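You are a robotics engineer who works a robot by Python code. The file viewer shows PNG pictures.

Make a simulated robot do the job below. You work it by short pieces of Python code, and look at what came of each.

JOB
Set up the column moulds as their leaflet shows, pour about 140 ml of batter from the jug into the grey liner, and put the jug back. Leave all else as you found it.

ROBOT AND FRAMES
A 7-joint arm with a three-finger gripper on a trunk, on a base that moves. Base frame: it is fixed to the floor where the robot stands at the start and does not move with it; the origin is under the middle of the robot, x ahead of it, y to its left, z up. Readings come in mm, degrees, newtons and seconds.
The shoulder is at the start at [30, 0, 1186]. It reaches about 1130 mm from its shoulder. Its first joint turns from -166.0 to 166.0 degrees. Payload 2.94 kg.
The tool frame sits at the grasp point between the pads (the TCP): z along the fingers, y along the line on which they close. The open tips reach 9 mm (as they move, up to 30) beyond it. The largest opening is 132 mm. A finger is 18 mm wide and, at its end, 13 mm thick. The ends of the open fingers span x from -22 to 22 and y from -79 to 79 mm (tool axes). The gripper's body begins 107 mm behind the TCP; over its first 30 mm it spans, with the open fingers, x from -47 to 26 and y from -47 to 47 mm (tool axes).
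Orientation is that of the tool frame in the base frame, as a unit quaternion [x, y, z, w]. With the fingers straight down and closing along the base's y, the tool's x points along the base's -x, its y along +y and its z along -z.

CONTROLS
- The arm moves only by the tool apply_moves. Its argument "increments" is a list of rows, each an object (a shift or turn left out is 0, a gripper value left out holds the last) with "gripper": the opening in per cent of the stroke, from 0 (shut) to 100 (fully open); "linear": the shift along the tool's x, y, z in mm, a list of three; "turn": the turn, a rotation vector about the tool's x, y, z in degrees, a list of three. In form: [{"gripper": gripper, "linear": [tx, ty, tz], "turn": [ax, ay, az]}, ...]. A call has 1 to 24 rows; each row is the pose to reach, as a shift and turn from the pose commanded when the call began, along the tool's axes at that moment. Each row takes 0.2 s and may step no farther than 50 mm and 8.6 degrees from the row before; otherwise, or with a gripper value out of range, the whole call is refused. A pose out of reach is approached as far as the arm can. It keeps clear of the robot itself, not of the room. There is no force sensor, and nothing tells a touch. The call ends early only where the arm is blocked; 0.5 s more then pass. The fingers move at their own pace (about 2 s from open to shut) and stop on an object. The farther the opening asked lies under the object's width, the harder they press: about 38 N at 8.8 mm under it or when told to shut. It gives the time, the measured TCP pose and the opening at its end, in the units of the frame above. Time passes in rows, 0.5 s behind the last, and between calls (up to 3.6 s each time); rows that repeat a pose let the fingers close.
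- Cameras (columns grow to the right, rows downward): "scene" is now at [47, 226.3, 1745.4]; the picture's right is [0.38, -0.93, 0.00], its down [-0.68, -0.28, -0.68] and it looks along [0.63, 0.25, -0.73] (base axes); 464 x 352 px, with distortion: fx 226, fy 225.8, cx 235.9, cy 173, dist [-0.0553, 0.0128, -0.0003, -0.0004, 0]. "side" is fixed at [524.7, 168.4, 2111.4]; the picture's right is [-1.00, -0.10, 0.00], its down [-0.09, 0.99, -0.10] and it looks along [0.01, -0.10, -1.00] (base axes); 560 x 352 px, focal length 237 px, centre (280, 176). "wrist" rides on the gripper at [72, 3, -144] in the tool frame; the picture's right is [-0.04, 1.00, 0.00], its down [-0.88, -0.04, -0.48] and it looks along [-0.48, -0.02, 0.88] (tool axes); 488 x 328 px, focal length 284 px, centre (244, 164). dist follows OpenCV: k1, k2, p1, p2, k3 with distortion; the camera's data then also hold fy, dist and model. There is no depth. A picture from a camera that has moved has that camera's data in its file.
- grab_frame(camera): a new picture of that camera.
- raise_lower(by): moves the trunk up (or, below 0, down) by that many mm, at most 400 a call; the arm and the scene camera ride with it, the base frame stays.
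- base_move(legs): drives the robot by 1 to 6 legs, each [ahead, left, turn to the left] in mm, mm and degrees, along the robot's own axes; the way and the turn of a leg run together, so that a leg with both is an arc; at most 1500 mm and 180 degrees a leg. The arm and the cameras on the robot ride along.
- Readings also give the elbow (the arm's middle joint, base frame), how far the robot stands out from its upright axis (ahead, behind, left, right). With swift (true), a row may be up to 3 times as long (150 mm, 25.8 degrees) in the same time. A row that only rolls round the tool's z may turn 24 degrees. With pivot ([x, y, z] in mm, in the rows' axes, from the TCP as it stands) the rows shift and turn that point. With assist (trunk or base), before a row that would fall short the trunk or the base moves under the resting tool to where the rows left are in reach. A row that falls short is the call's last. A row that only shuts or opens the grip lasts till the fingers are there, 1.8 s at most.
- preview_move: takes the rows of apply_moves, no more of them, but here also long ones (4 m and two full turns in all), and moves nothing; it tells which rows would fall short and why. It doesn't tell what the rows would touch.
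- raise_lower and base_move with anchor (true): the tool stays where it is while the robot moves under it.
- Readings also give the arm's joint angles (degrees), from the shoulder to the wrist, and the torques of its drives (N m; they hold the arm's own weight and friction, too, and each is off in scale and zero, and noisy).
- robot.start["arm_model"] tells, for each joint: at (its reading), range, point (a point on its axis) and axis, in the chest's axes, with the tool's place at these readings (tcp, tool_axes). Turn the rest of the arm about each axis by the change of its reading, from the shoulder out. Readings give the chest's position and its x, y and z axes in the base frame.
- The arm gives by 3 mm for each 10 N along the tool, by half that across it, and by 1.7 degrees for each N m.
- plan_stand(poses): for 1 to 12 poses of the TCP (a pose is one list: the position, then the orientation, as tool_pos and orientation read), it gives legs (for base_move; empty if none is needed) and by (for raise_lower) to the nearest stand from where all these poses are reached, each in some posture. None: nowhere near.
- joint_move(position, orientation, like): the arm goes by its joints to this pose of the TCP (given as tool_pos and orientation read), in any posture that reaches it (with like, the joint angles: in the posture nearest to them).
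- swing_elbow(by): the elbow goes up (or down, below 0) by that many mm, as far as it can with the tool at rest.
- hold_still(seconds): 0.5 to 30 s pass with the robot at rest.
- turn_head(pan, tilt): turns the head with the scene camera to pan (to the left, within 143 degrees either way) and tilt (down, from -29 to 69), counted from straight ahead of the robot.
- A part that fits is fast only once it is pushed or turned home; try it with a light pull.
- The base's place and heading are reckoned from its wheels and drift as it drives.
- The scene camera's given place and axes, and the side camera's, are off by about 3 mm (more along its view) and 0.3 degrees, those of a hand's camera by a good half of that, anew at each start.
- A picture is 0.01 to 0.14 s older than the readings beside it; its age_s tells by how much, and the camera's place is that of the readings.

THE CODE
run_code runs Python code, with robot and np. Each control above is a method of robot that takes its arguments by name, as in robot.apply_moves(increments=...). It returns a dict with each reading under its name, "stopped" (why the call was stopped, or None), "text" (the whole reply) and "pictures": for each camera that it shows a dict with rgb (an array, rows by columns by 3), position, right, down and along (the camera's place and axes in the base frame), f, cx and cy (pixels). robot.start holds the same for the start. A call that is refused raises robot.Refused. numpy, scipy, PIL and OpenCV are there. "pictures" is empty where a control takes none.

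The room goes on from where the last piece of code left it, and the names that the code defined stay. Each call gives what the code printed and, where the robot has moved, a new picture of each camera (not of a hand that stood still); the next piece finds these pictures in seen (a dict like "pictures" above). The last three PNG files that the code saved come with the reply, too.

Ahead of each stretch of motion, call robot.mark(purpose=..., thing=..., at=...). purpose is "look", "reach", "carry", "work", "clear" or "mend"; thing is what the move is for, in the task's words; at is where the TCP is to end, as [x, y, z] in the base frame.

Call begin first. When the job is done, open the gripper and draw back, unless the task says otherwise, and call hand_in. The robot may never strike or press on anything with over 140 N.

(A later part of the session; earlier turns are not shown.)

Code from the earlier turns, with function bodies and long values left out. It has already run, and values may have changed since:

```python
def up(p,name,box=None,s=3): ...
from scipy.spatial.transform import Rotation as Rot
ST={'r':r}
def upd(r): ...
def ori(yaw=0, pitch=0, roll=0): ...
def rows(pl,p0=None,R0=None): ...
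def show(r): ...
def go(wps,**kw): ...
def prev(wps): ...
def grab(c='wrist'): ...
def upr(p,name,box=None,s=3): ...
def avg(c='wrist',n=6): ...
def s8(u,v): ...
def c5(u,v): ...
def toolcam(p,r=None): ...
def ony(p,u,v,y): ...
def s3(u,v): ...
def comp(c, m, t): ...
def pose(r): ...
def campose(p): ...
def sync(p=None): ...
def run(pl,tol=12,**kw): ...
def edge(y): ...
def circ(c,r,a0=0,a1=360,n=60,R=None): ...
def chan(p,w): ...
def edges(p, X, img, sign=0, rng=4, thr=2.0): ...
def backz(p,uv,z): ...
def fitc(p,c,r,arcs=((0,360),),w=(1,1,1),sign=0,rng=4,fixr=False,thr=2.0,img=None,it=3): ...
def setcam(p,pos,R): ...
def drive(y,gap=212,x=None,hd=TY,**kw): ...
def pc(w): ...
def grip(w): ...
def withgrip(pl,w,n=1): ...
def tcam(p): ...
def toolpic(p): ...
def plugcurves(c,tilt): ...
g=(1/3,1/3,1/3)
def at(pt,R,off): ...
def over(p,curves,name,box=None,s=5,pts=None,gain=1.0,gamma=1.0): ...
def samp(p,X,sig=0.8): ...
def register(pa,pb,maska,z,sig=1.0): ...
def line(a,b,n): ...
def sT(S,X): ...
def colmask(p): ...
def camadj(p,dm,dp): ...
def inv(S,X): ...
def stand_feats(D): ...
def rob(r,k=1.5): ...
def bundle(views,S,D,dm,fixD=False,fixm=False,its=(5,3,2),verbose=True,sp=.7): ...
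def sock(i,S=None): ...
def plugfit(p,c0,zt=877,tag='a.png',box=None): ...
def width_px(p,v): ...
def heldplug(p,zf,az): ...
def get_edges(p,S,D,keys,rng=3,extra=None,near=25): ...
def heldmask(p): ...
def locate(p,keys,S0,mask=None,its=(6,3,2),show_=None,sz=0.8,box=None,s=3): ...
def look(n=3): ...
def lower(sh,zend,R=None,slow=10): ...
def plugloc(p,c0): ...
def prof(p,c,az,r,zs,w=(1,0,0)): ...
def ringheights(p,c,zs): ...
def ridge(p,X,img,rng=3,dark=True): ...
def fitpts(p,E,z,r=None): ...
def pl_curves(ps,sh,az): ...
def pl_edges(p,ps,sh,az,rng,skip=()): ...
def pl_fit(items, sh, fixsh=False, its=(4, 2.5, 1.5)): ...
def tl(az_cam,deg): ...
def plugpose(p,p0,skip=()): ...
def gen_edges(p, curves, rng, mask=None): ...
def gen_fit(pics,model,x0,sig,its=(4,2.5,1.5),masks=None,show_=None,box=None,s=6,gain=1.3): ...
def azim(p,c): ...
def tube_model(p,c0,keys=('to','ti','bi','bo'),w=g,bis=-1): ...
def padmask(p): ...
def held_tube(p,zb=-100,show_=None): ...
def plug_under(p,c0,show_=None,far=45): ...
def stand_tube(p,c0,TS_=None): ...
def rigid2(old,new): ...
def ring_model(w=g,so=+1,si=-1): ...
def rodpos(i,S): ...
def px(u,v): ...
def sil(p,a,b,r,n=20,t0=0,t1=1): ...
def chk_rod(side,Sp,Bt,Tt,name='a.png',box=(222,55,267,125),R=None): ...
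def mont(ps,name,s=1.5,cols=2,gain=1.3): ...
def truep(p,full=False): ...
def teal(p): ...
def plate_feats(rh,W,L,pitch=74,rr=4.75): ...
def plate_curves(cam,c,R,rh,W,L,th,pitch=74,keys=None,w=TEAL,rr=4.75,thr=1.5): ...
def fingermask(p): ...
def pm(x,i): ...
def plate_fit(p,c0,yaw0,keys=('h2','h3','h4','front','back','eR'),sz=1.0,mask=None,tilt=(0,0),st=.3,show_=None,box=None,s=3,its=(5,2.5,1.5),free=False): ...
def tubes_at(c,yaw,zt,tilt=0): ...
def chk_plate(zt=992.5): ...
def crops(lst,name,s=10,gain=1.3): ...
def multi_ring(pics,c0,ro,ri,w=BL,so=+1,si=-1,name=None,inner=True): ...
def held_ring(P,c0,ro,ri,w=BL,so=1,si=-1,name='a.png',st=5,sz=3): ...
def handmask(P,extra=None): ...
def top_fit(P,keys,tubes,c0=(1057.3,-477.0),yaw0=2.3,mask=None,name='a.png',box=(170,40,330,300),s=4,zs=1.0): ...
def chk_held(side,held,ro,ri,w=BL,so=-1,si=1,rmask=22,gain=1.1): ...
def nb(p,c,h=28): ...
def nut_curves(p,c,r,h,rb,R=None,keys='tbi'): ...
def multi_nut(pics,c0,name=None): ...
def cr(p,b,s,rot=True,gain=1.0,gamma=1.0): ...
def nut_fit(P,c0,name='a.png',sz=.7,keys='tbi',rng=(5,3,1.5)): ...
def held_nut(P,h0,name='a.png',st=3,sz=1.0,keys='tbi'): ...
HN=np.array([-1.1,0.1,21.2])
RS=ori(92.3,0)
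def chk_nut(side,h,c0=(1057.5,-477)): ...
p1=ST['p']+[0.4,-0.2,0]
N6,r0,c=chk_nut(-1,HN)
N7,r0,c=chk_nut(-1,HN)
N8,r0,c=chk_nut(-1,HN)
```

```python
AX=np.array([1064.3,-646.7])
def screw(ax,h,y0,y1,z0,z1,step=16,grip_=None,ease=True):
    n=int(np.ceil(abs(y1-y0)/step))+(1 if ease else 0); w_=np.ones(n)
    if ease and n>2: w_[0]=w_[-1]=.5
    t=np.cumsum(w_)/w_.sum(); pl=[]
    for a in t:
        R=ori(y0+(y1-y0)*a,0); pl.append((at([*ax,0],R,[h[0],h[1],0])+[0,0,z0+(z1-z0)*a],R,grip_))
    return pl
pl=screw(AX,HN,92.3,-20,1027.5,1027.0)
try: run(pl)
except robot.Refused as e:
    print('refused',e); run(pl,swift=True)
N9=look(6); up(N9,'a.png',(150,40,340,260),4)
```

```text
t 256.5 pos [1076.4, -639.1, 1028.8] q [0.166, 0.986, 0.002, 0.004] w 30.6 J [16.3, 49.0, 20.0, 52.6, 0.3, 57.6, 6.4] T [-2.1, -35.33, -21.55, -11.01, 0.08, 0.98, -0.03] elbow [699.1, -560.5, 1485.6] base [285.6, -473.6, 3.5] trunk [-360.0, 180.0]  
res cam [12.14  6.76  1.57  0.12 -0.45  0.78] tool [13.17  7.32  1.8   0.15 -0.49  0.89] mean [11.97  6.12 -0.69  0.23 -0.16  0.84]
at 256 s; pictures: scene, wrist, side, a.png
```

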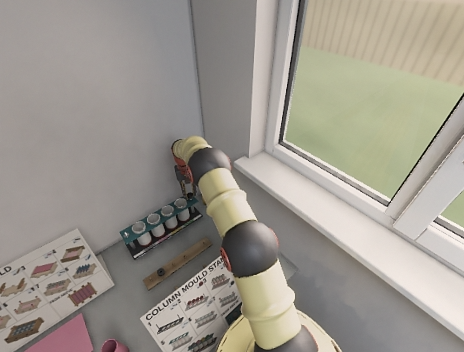

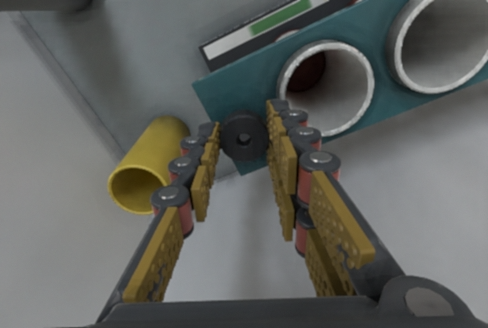

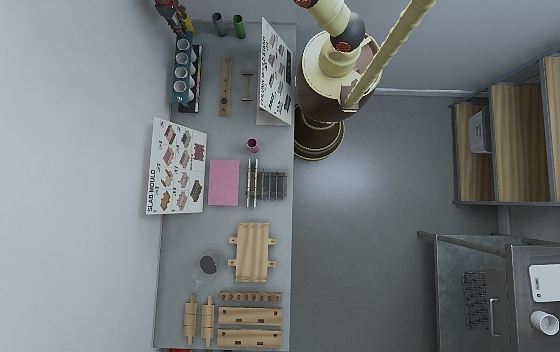

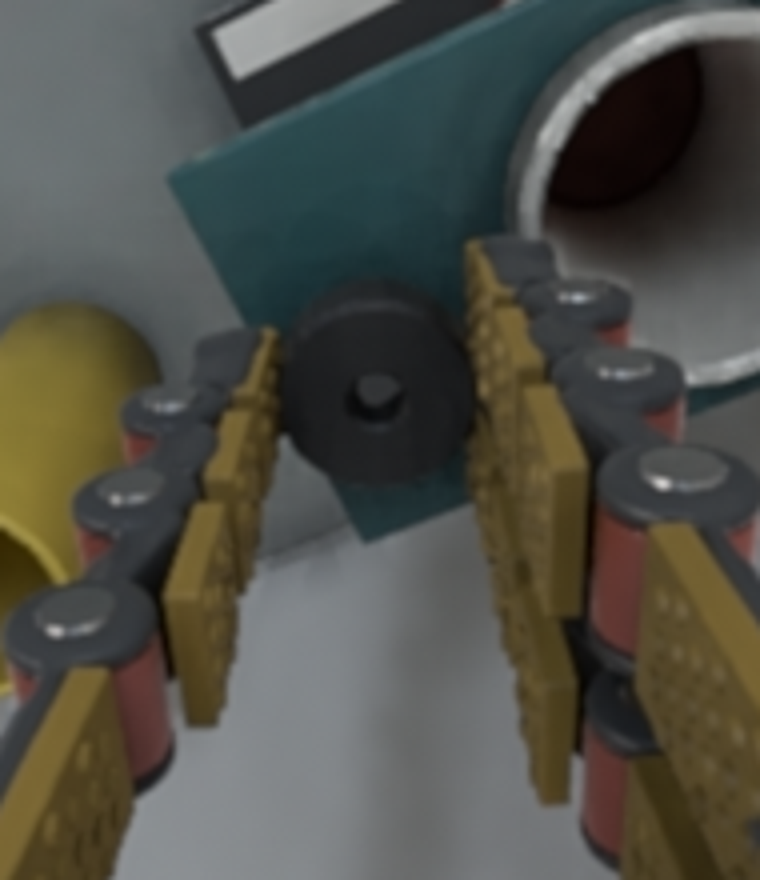

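```python
run(screw(AX,HN,-20,-122,1027.0,1026.0,step=20))
print(ST['r']['stands out'])
N10=look(6); up(N10,'a.png',(150,0,340,220),4)
def nut_height(P,side):
    rz=P['res'][2]; k=4 if side<0 else 1
    t=np.array([1057.7,-477,991-rz])+Rot.from_euler('z',2.2,degrees=True).apply([0,74*(2.5-k),0])
    mk=handmask(P,(244,136,28))
    x=gen_fit([P],ring_model(),[*t,29.7,26.8],[4,4,4,0.02,0.02],its=(4,2.5,1.5),masks=[mk])
    return x
x=nut_height(N10,-1); print('nut top over tube rim',ST['p'][2]-HN[2]-x[2])
x=nut_height(N8,-1); print('before',N8['tp'][2]-HN[2]-x[2])
```

```text
t 258.4 pos [1076.7, -638.7, 1028.3] q [0.871, 0.491, 0.003, 0.0] w 30.6 J [16.3, 49.7, 19.5, 52.2, 0.3, 58.1, 108.5] T [-2.4, -34.09, -22.26, -11.99, 0.33, -0.02, 0.05] elbow [701.3, -559.2, 1477.7] base [285.6, -473.6, 3.5] trunk [-360.0, 180.0]  
[842.0, 270.0, 270.0, 270.0]
res cam [13.3   5.46  2.64  0.28 -0.25  0.81] tool [11.9   7.01  2.3   0.17 -0.3   0.82] mean [12.21  6.45 -0.17  0.24 -0.2   0.85]
fit [1061.37 -587.66  988.77   29.7    26.8 ] sd [0.2  0.11 0.53 0.02 0.02] [{'o': 33, 'i': 23}] rms 0.67
nut top over tube rim 16.0296544788863
fit [1061.71 -587.19  985.82   29.7    26.8 ] sd [0.33 0.81 1.08 0.02 0.02] [{'o': 17, 'i': 14}] rms 0.4
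before 18.476619966050293
at 258 s; pictures: scene, wrist, side, a.png
```

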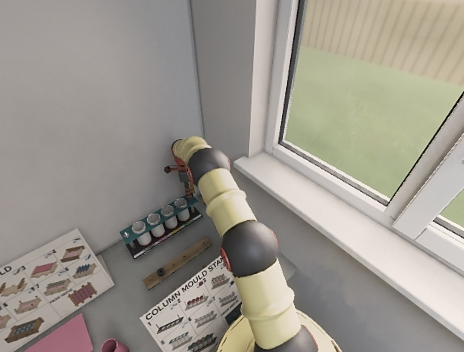

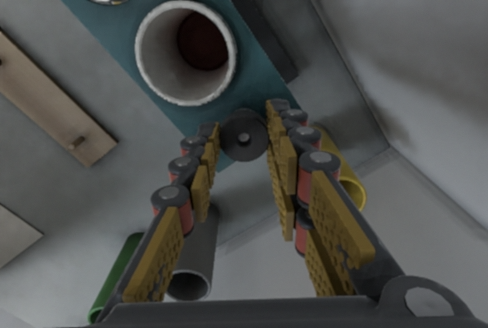

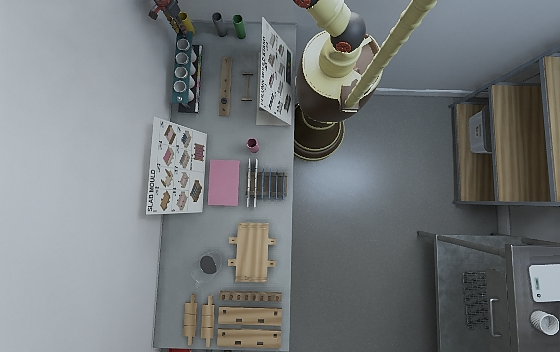

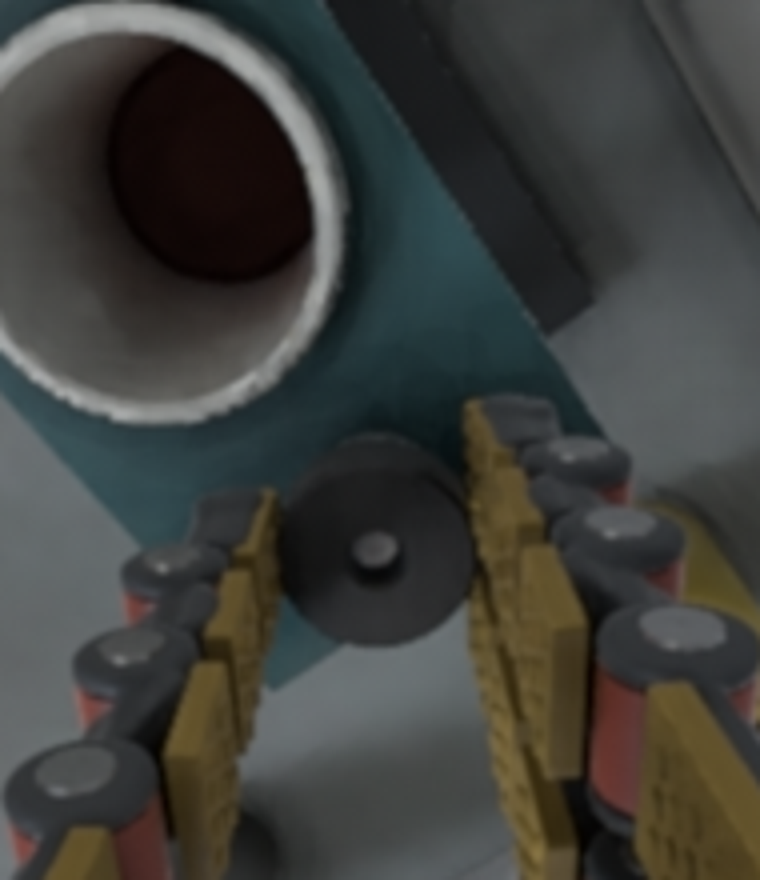

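```python
def stroke(ax,h,yfrom,zgrip,dz,y0=138,y1=-138,push=1.5,step=22,wopen=41,wclose=22):
    R=ori(yfrom,0); pA=at([*ax,0],R,[h[0],h[1],0])+[0,0,zgrip]
    pl=[(pA,R,pc(wopen))]*3+screw(ax,h,yfrom,y0,zgrip,zgrip,step=23.5,grip_=pc(wopen))
    pl+=[(pl[-1][0],pl[-1][1],pc(wclose))]
    run(pl)
    run(screw(ax,h,y0,y1,zgrip-push,zgrip-push-dz,step=step))
stroke(AX,HN,-122,1030.6,2.0)
N11=look(6); up(N11,'a.png',(130,0,340,220),4); print(ST['r']['stands out'])
x=nut_height(N11,-1); print('TCP over tube rim',ST['p'][2]-x[2])
```

```text
t 262.8 pos [1077.3, -639.6, 1029.4] q [0.935, -0.354, -0.003, -0.002] w 30.9 J [16.4, 49.8, 19.1, 52.3, 0.4, 58.7, -151.3] T [-1.37, -40.76, -25.4, -13.89, -0.27, 0.5, -0.08] elbow [705.1, -560.4, 1482.2] base [285.6, -473.6, 3.5] trunk [-360.0, 180.0]  
t 266.0 pos [1076.5, -639.1, 1028.3] q [0.931, 0.365, 0.003, -0.001] w 30.9 J [16.3, 49.8, 18.9, 52.9, 0.3, 57.9, 124.6] T [-2.11, -36.37, -22.47, -11.74, -0.34, 0.24, -0.1] elbow [707.2, -557.3, 1481.0] base [285.6, -473.5, 3.5] trunk [-360.0, 180.0]  
res cam [13.03  6.42  0.46  0.23 -0.27  0.78] tool [11.45  6.79  1.2   0.23 -0.28  0.82] mean [12.58  6.85  0.23  0.26 -0.26  0.85]
[858.0, 270.0, 270.0, 270.0]
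fit [1061.36 -587.88  989.45   29.7    26.8 ] sd [0.2  0.12 0.53 0.02 0.02] [{'o': 26, 'i': 24}] rms 0.54
TCP over tube rim 37.65204755829893
at 266 s; pictures: scene, wrist, side, a.png
```

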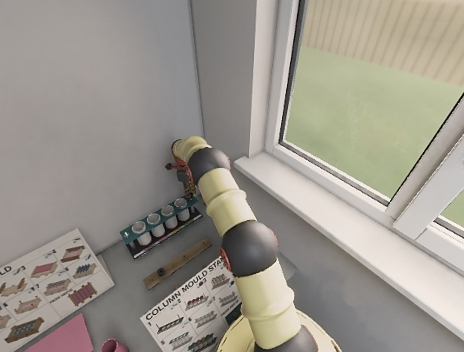

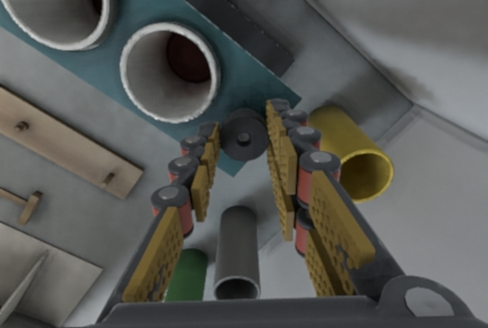

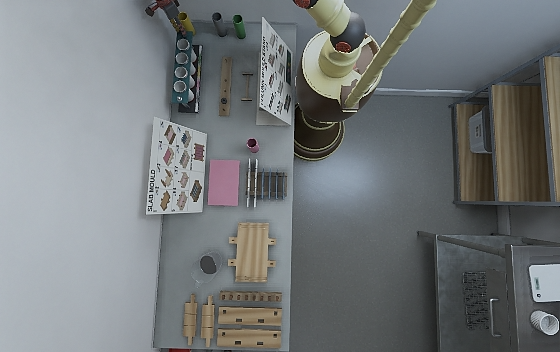

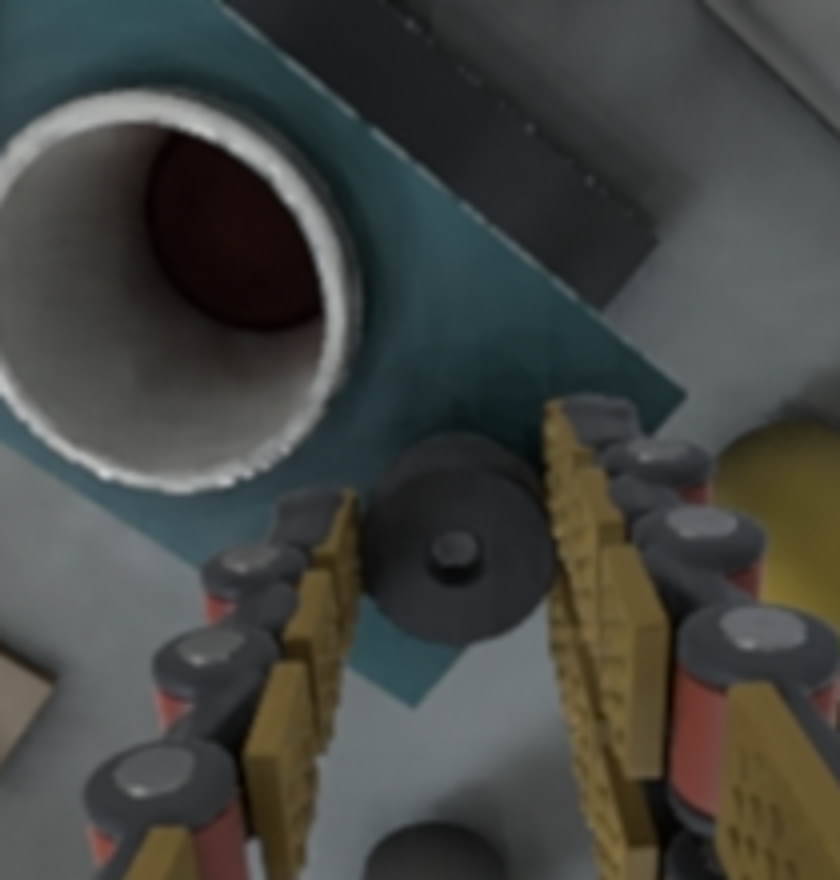

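```python
def tq(): 
    r=ST['r']; lag=np.degrees((Rot.from_quat(r['orientation'])*ST['R'].inv()).as_rotvec())[2]-0.82
    return r['joint torques'][6],round(lag,2),round(r['tool_pos'][2]-ST['p'][2],1)
zg=1029.0
NS=[]
for k in range(2):
    stroke(AX,HN,-138,zg,1.1,push=1.0,wclose=24); t=tq(); print('torque, lag, dz',t)
    P=look(6); NS.append(P); x=nut_height(P,-1); print('TCP over tube rim',ST['p'][2]-x[2])
    if abs(t[0])>0.25: break
    zg-=1.1
crops([(p,(214,108,274,168)) for p in [N8,N10,N11]+NS],'a.png',s=8,gain=2.0)
```

```text
t 271.0 pos [1077.5, -639.5, 1027.6] q [0.936, -0.351, 0.002, -0.003] w 30.9 J [16.4, 49.5, 19.1, 53.2, 0.6, 57.6, -151.8] T [-1.97, -39.28, -25.46, -12.92, -0.4, 0.99, 0.06] elbow [702.9, -559.0, 1485.5] base [285.6, -473.6, 3.5] trunk [-360.0, 180.0]  
t 274.2 pos [1078.3, -639.3, 1027.2] q [0.931, 0.365, 0.002, -0.001] w 30.9 J [16.3, 49.9, 18.7, 53.2, 0.3, 57.7, 124.6] T [-3.69, -38.1, -23.77, -12.52, 0.1, 0.28, 0.06] elbow [703.1, -556.1, 1481.9] base [285.6, -473.6, 3.5] trunk [-360.0, 180.0]  
torque, lag, dz (0.06, np.float64(-0.0), np.float64(0.3))
res cam [13.36  6.39  0.22  0.29 -0.37  0.77] tool [13.25  6.59  0.3   0.19 -0.17  0.82] mean [12.55  6.86  0.67  0.26 -0.27  0.85]
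fit [1061.38 -587.76  991.26   29.7    26.8 ] sd [0.21 0.12 0.53 0.02 0.02] [{'o': 30, 'i': 20}] rms 0.46
TCP over tube rim 35.64111361931475
t 279.7 pos [1076.8, -639.4, 1026.0] q [0.936, -0.351, 0.0, -0.004] w 30.9 J [16.4, 50.0, 18.7, 53.1, 0.6, 57.9, -151.8] T [-1.76, -40.31, -24.41, -13.26, -0.75, 0.97, -0.01] elbow [701.8, -559.3, 1482.7] base [285.6, -473.6, 3.5] trunk [-360.0, 180.0]  
t 283.0 pos [1077.0, -638.6, 1025.7] q [0.931, 0.364, 0.001, -0.001] w 30.9 J [16.3, 50.1, 18.5, 53.3, 0.2, 57.6, 124.7] T [-3.41, -37.91, -23.49, -13.46, 0.14, 0.74, -0.05] elbow [704.1, -557.6, 1481.5] base [285.5, -473.6, 3.5] trunk [-360.0, 180.0]  
torque, lag, dz (-0.05, np.float64(-0.11), np.float64(-0.1))
res cam [12.96  6.02 -1.31  0.23 -0.24  0.68] tool [11.95  7.29 -0.1   0.15 -0.07  0.71] mean [12.41  6.83  0.77  0.25 -0.27  0.82]
fit [1061.57 -587.61  992.25   29.7    26.8 ] sd [0.23 0.12 0.54 0.02 0.02] [{'o': 33, 'i': 21}] rms 0.61
TCP over tube rim 33.54542325665284
at 283 s; pictures: scene, wrist, side, a.png
```

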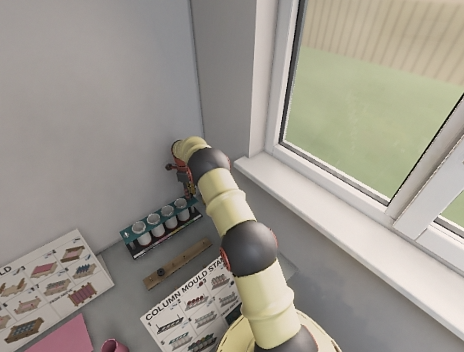

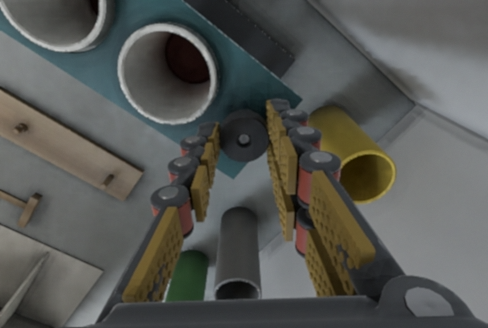

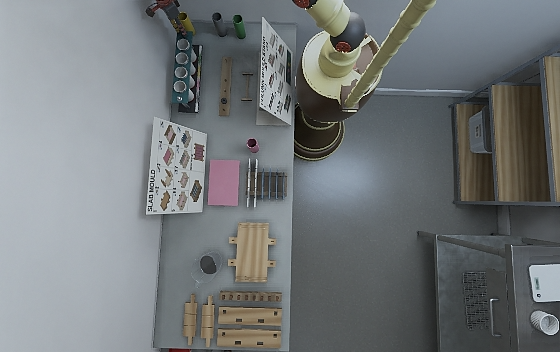

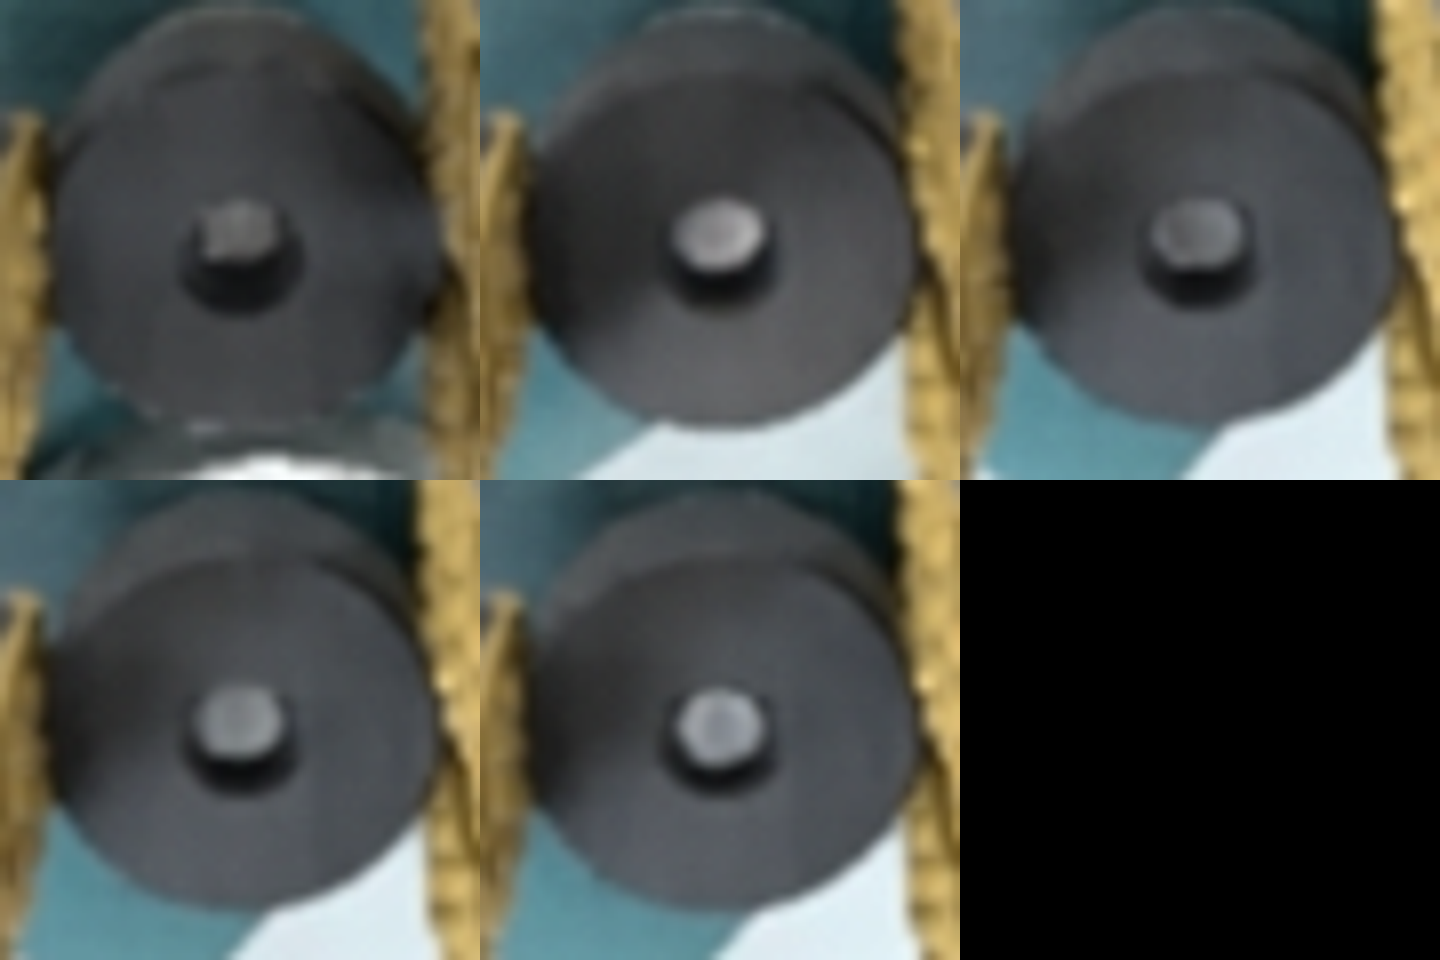

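```python
zg=1027.7
for k in range(3):
    stroke(AX,HN,-138,zg,1.15,push=0.6,wclose=24); t=tq(); print('torque, lag, dz',t)
    P=look(6); NS.append(P); x=nut_height(P,-1); print('TCP over tube rim',ST['p'][2]-x[2])
    if abs(t[0])>0.25 or ST['p'][2]-x[2]<30.5: break
    zg-=1.15
crops([(p,(214,108,274,168)) for p in NS],'a.png',s=8,gain=2.0)
```

```text
t 288.1 pos [1077.1, -639.2, 1025.6] q [0.936, -0.353, 0.0, -0.001] w 30.9 J [16.3, 50.0, 18.6, 53.2, 0.2, 57.7, -151.3] T [-1.66, -40.31, -25.21, -13.82, -0.39, 1.13, -0.03] elbow [705.2, -559.5, 1483.6] base [285.6, -473.6, 3.5] trunk [-360.0, 180.0]  
t 291.3 pos [1075.4, -639.7, 1024.6] q [0.932, 0.363, 0.002, 0.0] w 30.9 J [16.3, 50.0, 18.5, 53.5, 0.3, 57.4, 124.9] T [-2.2, -38.04, -23.81, -12.73, -0.31, 0.55, -0.01] elbow [705.2, -559.5, 1483.6] base [285.6, -473.5, 3.5] trunk [-360.0, 180.0]  
torque, lag, dz (-0.01, np.float64(-0.26), np.float64(-1.4))
res cam [12.97  6.13 -1.83  0.23 -0.31  0.45] tool [10.35  6.19 -1.35  0.08 -0.21  0.56] mean [12.37  6.71  0.72  0.23 -0.25  0.77]
fit [1061.41 -587.76  992.81   29.7    26.8 ] sd [0.23 0.12 0.55 0.02 0.02] [{'o': 31, 'i': 21}] rms 0.65
TCP over tube rim 33.1359310712852
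t 296.6 pos [1076.9, -641.0, 1024.2] q [0.936, -0.351, 0.001, -0.005] w 30.9 J [16.5, 50.3, 18.5, 53.0, 0.6, 57.8, -151.9] T [-1.16, -40.69, -25.17, -12.45, -0.5, 0.84, 0.04] elbow [704.0, -561.1, 1481.8] base [285.6, -473.6, 3.5] trunk [-360.0, 180.0]  
t 299.9 pos [1076.8, -639.8, 1022.5] q [0.93, 0.368, 0.002, -0.002] w 30.9 J [16.3, 50.2, 18.5, 53.4, 0.5, 57.4, 124.1] T [-3.22, -39.96, -24.15, -12.79, -0.06, 0.83, 0.12] elbow [702.3, -558.9, 1481.1] base [285.6, -473.6, 3.5] trunk [-360.0, 180.0]  
torque, lag, dz (0.12, np.float64(0.36), np.float64(-2.3))
res cam [13.6   6.89 -1.87  0.37 -0.29  1.18] tool [11.75  6.09 -2.3   0.3  -0.13  1.18] mean [12.42  6.63  0.66  0.23 -0.27  0.82]
fit [1061.63 -587.82  992.68   29.7    26.8 ] sd [0.2  0.12 0.5  0.02 0.02] [{'o': 28, 'i': 22}] rms 0.38
TCP over tube rim 32.121321435949426
t 305.4 pos [1077.1, -640.1, 1022.6] q [0.936, -0.351, -0.001, -0.004] w 30.9 J [16.5, 50.2, 18.5, 53.3, 0.7, 57.6, -151.9] T [-1.51, -41.22, -25.72, -13.56, -0.32, 1.02, -0.06] elbow [703.9, -558.9, 1483.4] base [285.6, -473.6, 3.5] trunk [-360.0, 180.0]  
t 308.8 pos [1075.9, -638.5, 1022.3] q [0.93, 0.367, 0.001, -0.003] w 30.9 J [16.4, 50.4, 18.4, 53.3, 0.6, 57.6, 124.0] T [-1.71, -39.09, -24.38, -11.9, -0.09, 0.98, 0.28] elbow [706.8, -555.1, 1480.4] base [285.6, -473.6, 3.5] trunk [-360.0, 180.0]  
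torque, lag, dz (0.28, np.float64(0.25), np.float64(-1.4))
res cam [12.61  6.73 -2.43  0.57 -0.03  1.02] tool [10.85  7.39 -1.35  0.36  0.02  1.07] mean [12.42  6.59 -0.13  0.25 -0.24  0.83]
fit [1061.51 -588.07  992.26   29.7    26.8 ] sd [0.22 0.11 0.51 0.02 0.02] [{'o': 32, 'i': 21}] rms 0.55
TCP over tube rim 31.386390083312335
at 309 s; pictures: scene, wrist, side, a.png
```

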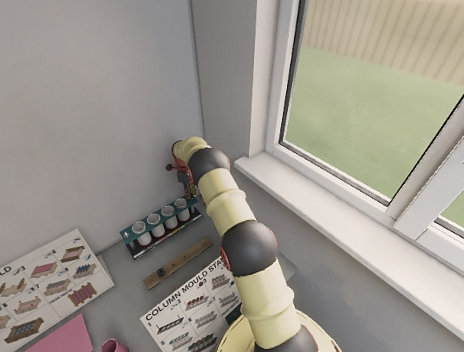

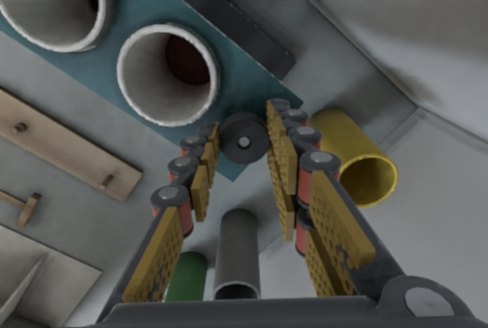

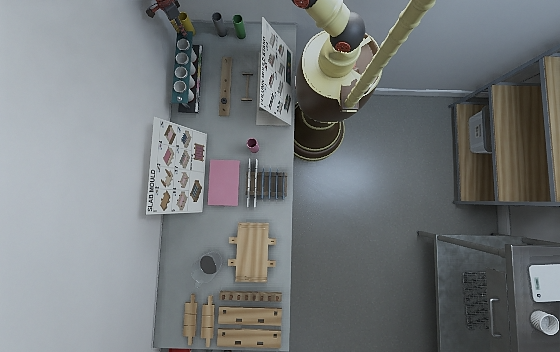

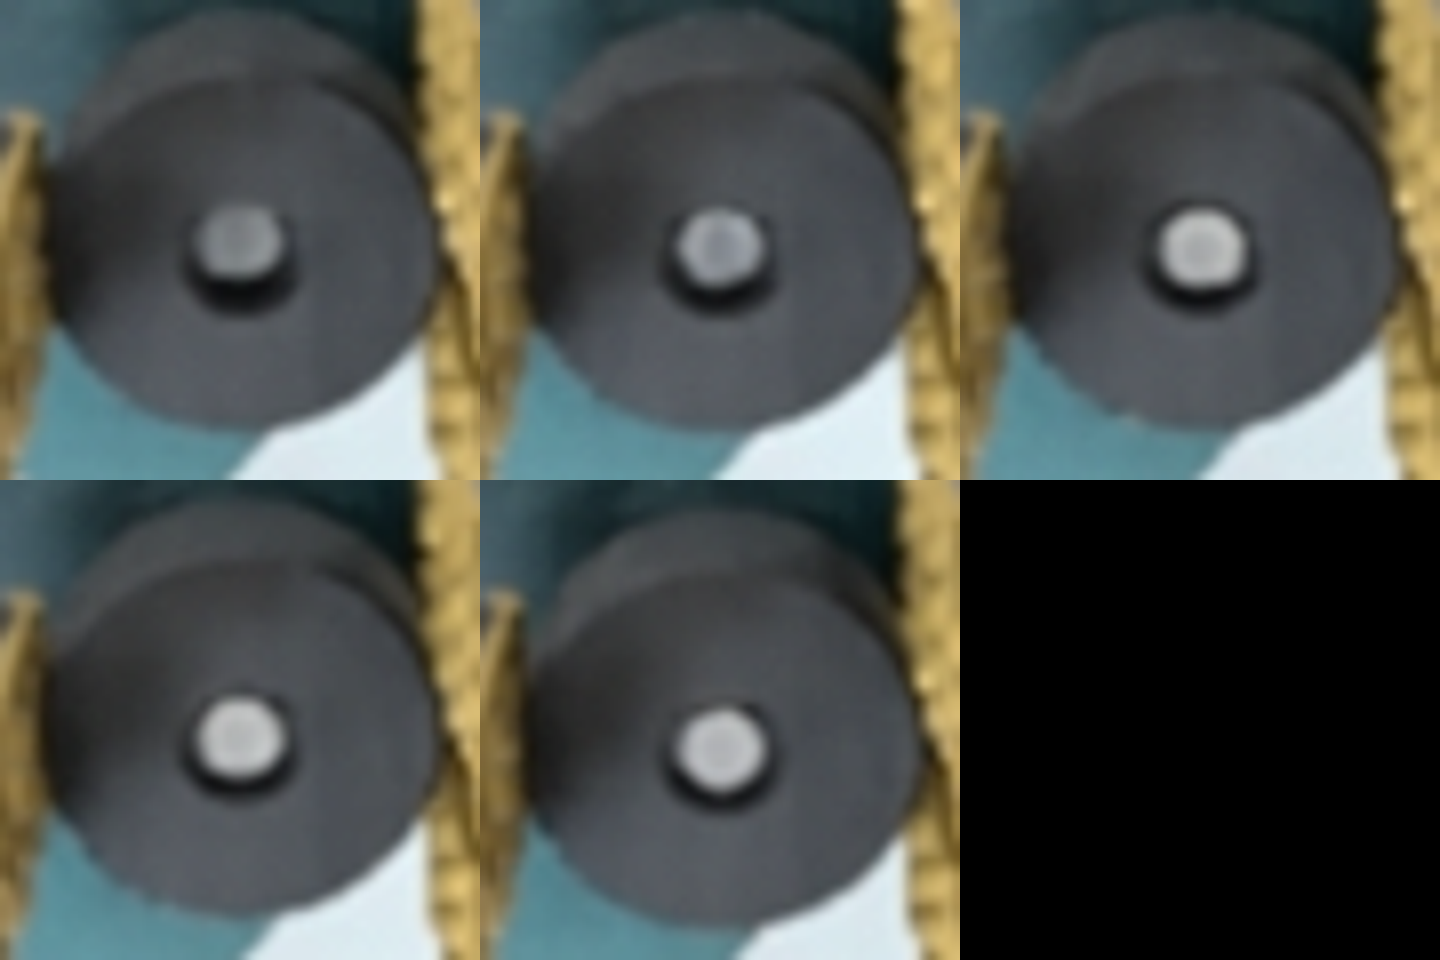

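```python
z=ST['p'][2]
run(grip(20)+screw(AX,HN,-138,-146,z,z,step=4,ease=False)); print(tq())
p1=ST['p'].copy()
run([(p1+[0,0,3.5],ST['R'],None)]); print(tq())
P=look(6); NS.append(P); x=nut_height(P,-1); print('TCP over tube rim',ST['p'][2]-x[2])
crops([(p,(214,108,274,168)) for p in NS[-3:]],'a.png',s=8,gain=2.0)
```

```text
t 310.1 pos [1075.6, -639.0, 1022.3] q [0.953, 0.302, 0.0, -0.001] w 30.9 J [16.3, 50.5, 18.3, 53.2, 0.3, 57.7, 132.1] T [-2.72, -40.09, -24.3, -13.49, 0.55, 0.34, 0.21] elbow [707.1, -558.5, 1479.6] base [285.6, -473.6, 3.5] trunk [-360.0, 180.0]  
(0.21, np.float64(0.35), np.float64(-1.4))
t 310.5 pos [1075.6, -639.0, 1022.3] q [0.953, 0.302, 0.0, -0.002] w 30.9 J [16.3, 50.3, 18.4, 53.4, 0.3, 57.6, 132.2] T [-3.7, -43.26, -27.93, -15.02, 0.21, 0.59, 0.36] elbow [699.9, -557.8, 1479.0] base [285.6, -473.6, 3.5] trunk [-360.0, 180.0]  
(0.36, np.float64(0.35), np.float64(-4.9))
res cam [13.21  5.84 -5.48  0.29  0.06  1.1 ] tool [10.44  7.   -4.85  0.22  0.07  1.17] mean [12.31  6.52 -0.98  0.26 -0.17  0.87]
fit [1062.02 -587.47  995.95   29.7    26.8 ] sd [0.23 0.14 0.53 0.02 0.02] [{'o': 30, 'i': 21}] rms 0.6
TCP over tube rim 31.199994131529706
at 311 s; pictures: scene, wrist, side, a.png
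```

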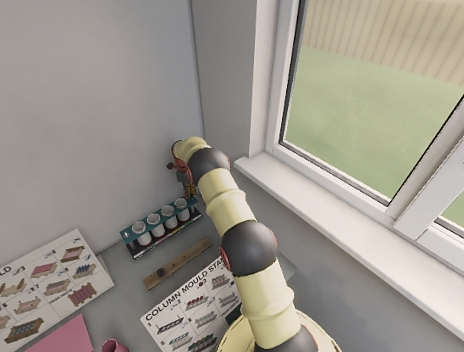

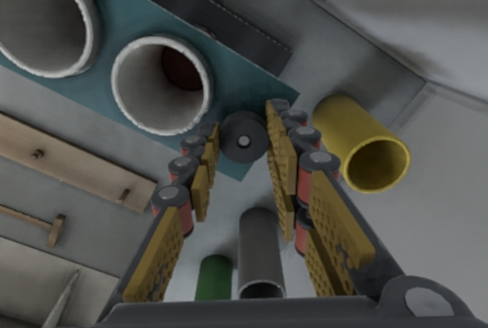

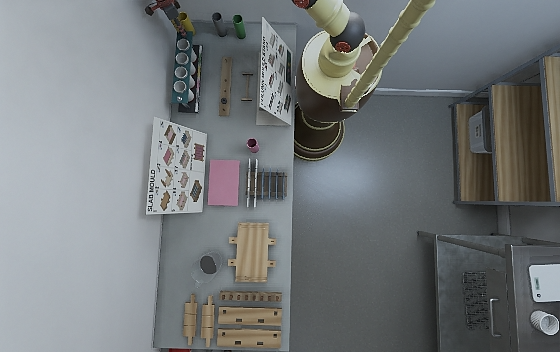

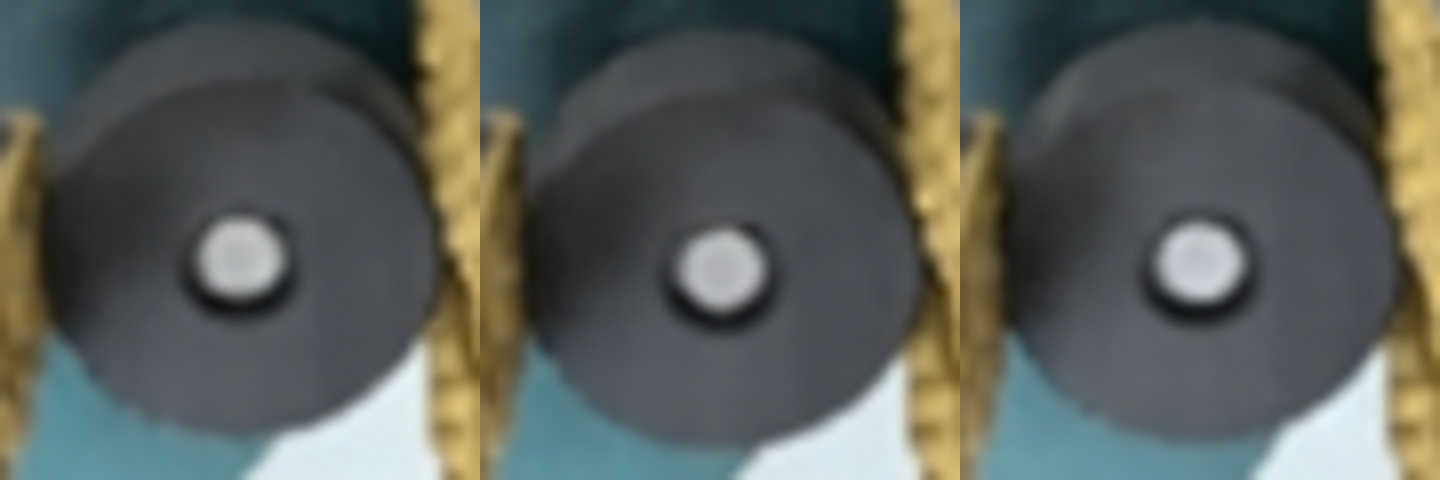

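```python
def tipdepth(P):
    Q=toolpic(P); c0=np.array([1.2,-0.1,-21.8]); az=azim(Q,c0)
    def m(x,i):
        c=np.array([x[0],x[1],-21.8]); t=np.array([x[2],x[3],-21.8])
        return {'t':(circ(c,15.9,az+140,az+220,16),g,0,1.5),'bore':(circ(c,4.6,az+100,az+260,16),g,-1,1.0),'tip':(circ(t,3.2,az+70,az+290,24),g,1,1.5)}
    import io,contextlib
    with contextlib.redirect_stdout(io.StringIO()):
        x=gen_fit([Q],m,[1.2,-.1,0.3,-.1],[3,3,3,3],its=(2.5,1.5,1.2))
    return np.round([x[0],x[1],(x[0]-x[2])/0.44,x[3]-x[1]],2)
for P in [N8,N10,N11]+NS: print(tipdepth(P))
```

```text
[ 1.97  0.01  7.66 -0.15]
[ 1.35 -0.22  4.52  0.14]
[ 1.12 -0.21  3.96  0.14]
[ 1.55 -0.1   3.27  0.19]
[ 1.66 -0.24  2.28  0.36]
[ 1.43 -0.18  1.2   0.48]
[ 2.05 -0.31  0.86  0.36]
[ 3.22 -0.09  1.09  0.21]
[ 2.7  -0.12  1.41  0.12]
at 311 s; pictures: none, as the robot has not moved
```

```python
R_=ST['R']
robot.mark(purpose='clear',thing='right thumb nut',at=[float(v) for v in p1+[0,0,30]])
run([(p1+[0,0,0.5],R_,pc(44))]*3+[(p1+[0,0,10],R_,pc(44)),(p1+[0,0,26],ori(-140,0),pc(44))])
N12=look(6); up(N12,'b.png',(170,40,330,200),5)
RN=ori(20,0)
hv=np.array([862.3,-357.8,915.])
robot.mark(purpose='reach',thing='left thumb nut',at=[862.,-358.,900.])
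go([(p1+[-50,40,45],ori(-110,0),pc(45)),(np.array([885,-395,1040.]),ori(-15,0),pc(45)),(hv+[0,0,30],RN,pc(45)),(hv,RN,pc(45))],blend=50,w=8.4)
M1=look(6)
xn=nut_fit(M1,[862.3,-357.8,877.6-M1['res'][2]])
```

```text
t 312.0 pos [1074.3, -639.2, 1048.4] q [0.937, 0.349, -0.001, -0.004] w 44.1 J [16.4, 48.9, 17.6, 53.6, 0.4, 59.8, 126.3] T [-3.72, -38.87, -26.16, -13.81, 0.03, 0.2, 0.05] elbow [697.6, -556.9, 1493.9] base [285.6, -473.6, 3.5] trunk [-360.0, 180.0]  
res cam [11.94  5.7  -0.73  0.43  0.15  0.84] tool [ 9.14  6.8  -1.25  0.39  0.26  0.86] mean [12.05  6.52 -1.42  0.29 -0.11  0.87]
t 317.2 pos [870.3, -351.9, 913.1] q [-0.18, 0.984, 0.002, 0.0] w 44.6 J [-8.4, 29.4, 38.8, 84.7, 0.8, 26.7, -9.4] T [-3.35, -29.99, -20.91, -9.12, 0.13, 0.4, -0.05] elbow [644.5, -401.9, 1534.6] base [285.6, -473.6, 3.5] trunk [-360.0, 180.0]  
res cam [ 6.27  3.9  -0.41  0.31  0.03  0.76] tool [ 8.    5.9  -1.9   0.23  0.04  0.73] mean [11.42  6.3  -1.66  0.29 -0.07  0.87]
fit [ 862.41 -359.39  878.33] sd [0.23 0.12 0.56] [{'t': 20, 'b': 22, 'i': 21}] rms 0.24
at 317 s; pictures: scene, wrist, side, b.png, a.png
```

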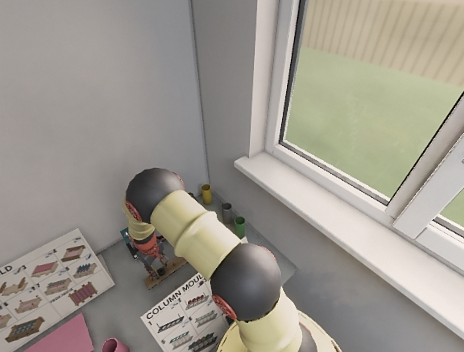

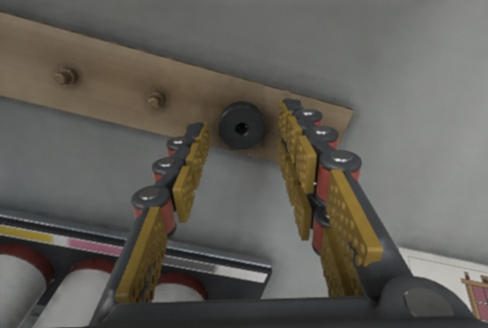

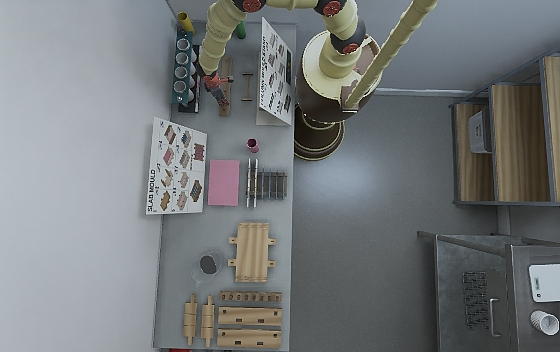

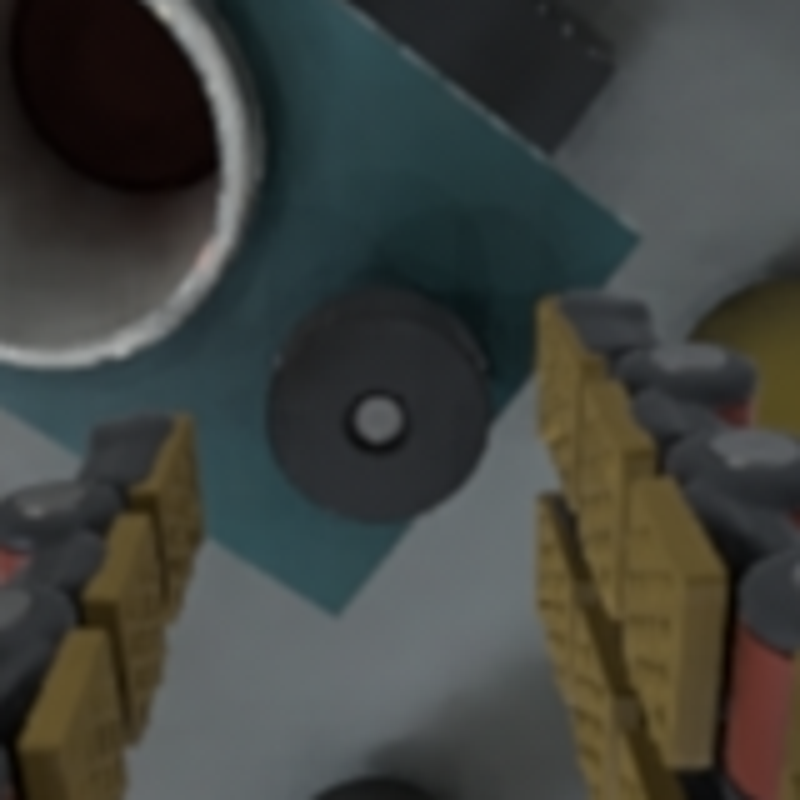

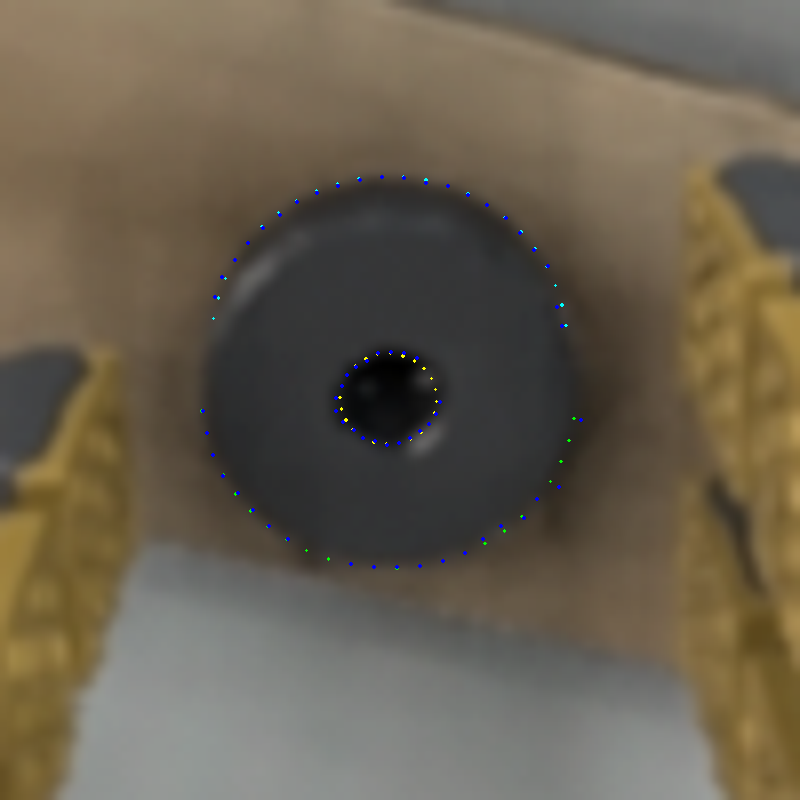

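```python
gp=at(xn[:3]+[0,-0.3,0.3],RN,[-0.6,0.1,21.2]); print(gp)
run([(gp+[0,0,z],RN,pc(w)) for z,w in ((9,44),(3,42),(0,40),(0,22))])
robot.mark(purpose='carry',thing='left thumb nut',at=[1051.,-308.,1030.])
run([(gp+[0,0,z],RN,None) for z in (3,8,18,34)])
M2=look(6)
hn=held_nut(M2,HN)
```

```text
[ 861.88 -359.99  899.83]
t 319.6 pos [869.2, -354.3, 899.6] q [-0.181, 0.983, 0.004, 0.001] w 31.0 J [-8.0, 30.7, 39.6, 83.8, 1.2, 25.5, -10.1] T [-3.13, -30.18, -21.79, -8.84, 0.06, 0.18, 0.06] elbow [651.1, -402.2, 1524.5] base [285.6, -473.6, 3.5] trunk [-360.0, 180.0]  
t 320.9 pos [868.5, -355.0, 932.7] q [-0.18, 0.984, 0.0, -0.001] w 31.0 J [-8.2, 27.0, 39.4, 84.9, 0.3, 28.5, -9.0] T [-3.28, -29.4, -21.58, -9.22, -0.02, 0.42, 0.04] elbow [636.2, -406.9, 1544.5] base [285.6, -473.6, 3.5] trunk [-360.0, 180.0]  
res cam [ 5.99  3.82 -1.77  0.02  0.21  0.88] tool [ 6.62  4.99 -1.13 -0.02  0.11  0.73] mean [10.54  6.04 -1.88  0.26 -0.02  0.87]
fit [  1.3    0.21 -23.02  -0.66   1.11] sd [0.33 0.18 0.63 1.67 1.6 ] [{'t': 20, 'b': 20, 'i': 24}] rms 0.3
in hand [-1.3   0.21 23.02]
at 321 s; pictures: scene, wrist, side, a.png
```

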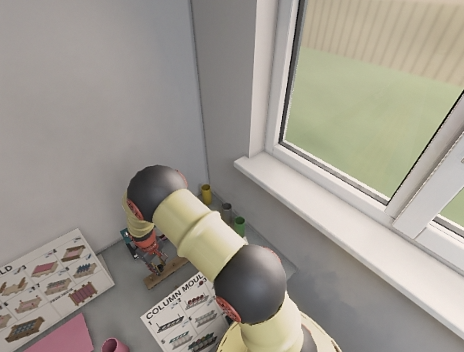

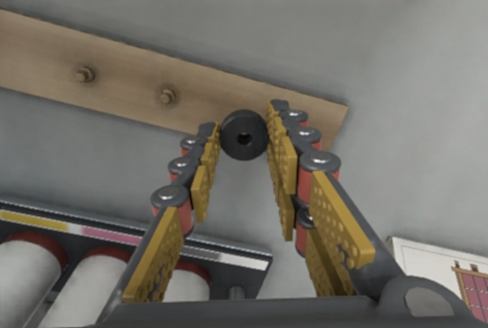

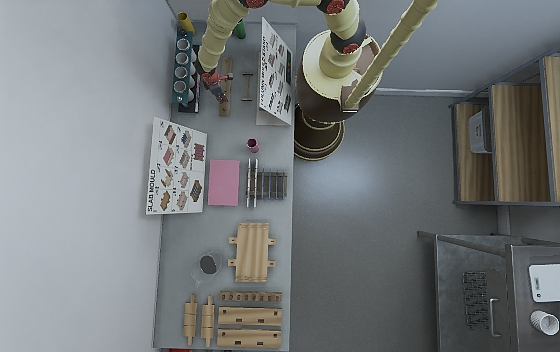

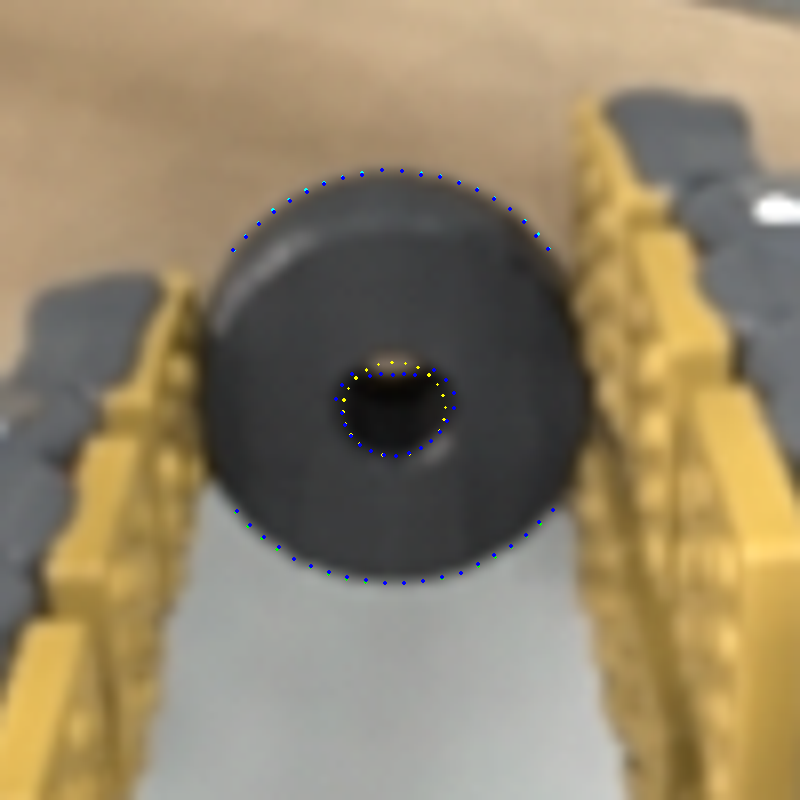

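```python
HN=np.array([-1.0,0.15,22.4])
RS=ori(145,0)
RL=np.array([1051.4,-308.2])
hv=at([*RL,1024],RS,HN); print(hv)
go([(np.array([900,-348,1045.]),ori(65,0)),(np.array([1030,-314,1075.]),ori(135,0)),(hv+[0,0,12],RS),(hv,RS)],blend=40,w=8.4)
print(ST['r']['stands out'])
M3=look(8); mk=handmask(M3,(244,136,30))
x,rods=top_fit(M3,['eL','front','back'],[1,2],mask=mk,name='a.png',c0=(1057.7,-478),box=(130,0,400,220),s=4)
print('nut top',ST['p']+RS.apply(HN))
r0=rods[0]
over(M3,[circ(r0+[0,0,2.5],11.9,n=36),circ(r0+[0,0,22],3.1,n=24)],'b.png',(219,85,269,150),16,gain=1.5)
```

```text
[1052.31 -308.65 1046.4 ]
t 324.8 pos [1061.7, -302.8, 1047.3] q [0.955, -0.297, 0.001, -0.002] w 31.0 J [-9.1, 45.3, 20.8, 56.1, 0.2, 57.3, -132.8] T [-3.56, -38.3, -24.51, -13.77, -0.04, 0.14, -0.06] elbow [687.9, -388.4, 1504.6] base [285.6, -473.6, 3.5] trunk [-360.0, 180.0]  
[861.0, 270.0, 270.0, 270.0]
res cam [ 8.24  4.18  0.89  0.13 -0.21  0.5 ] tool [ 9.39  5.85  0.9   0.18 -0.18  0.45] mean [10.09  5.84 -1.68  0.26 -0.03  0.84]
fit [1056.49 -477.12  979.21    2.28   -0.12] sd [0.22 0.11 0.39 0.1  0.14] [{'front': 21, 'back': 15, 'eL': 3, 't1': 34, 'ti1': 50, 't2': 17, 'ti2': 26}] rms 0.54
rods [1049.74 -307.25  978.86] [1063.24 -646.98  979.56]
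nut top [1051.4 -308.2 1024. ]
at 325 s; pictures: scene, wrist, side, a.png, b.png
```

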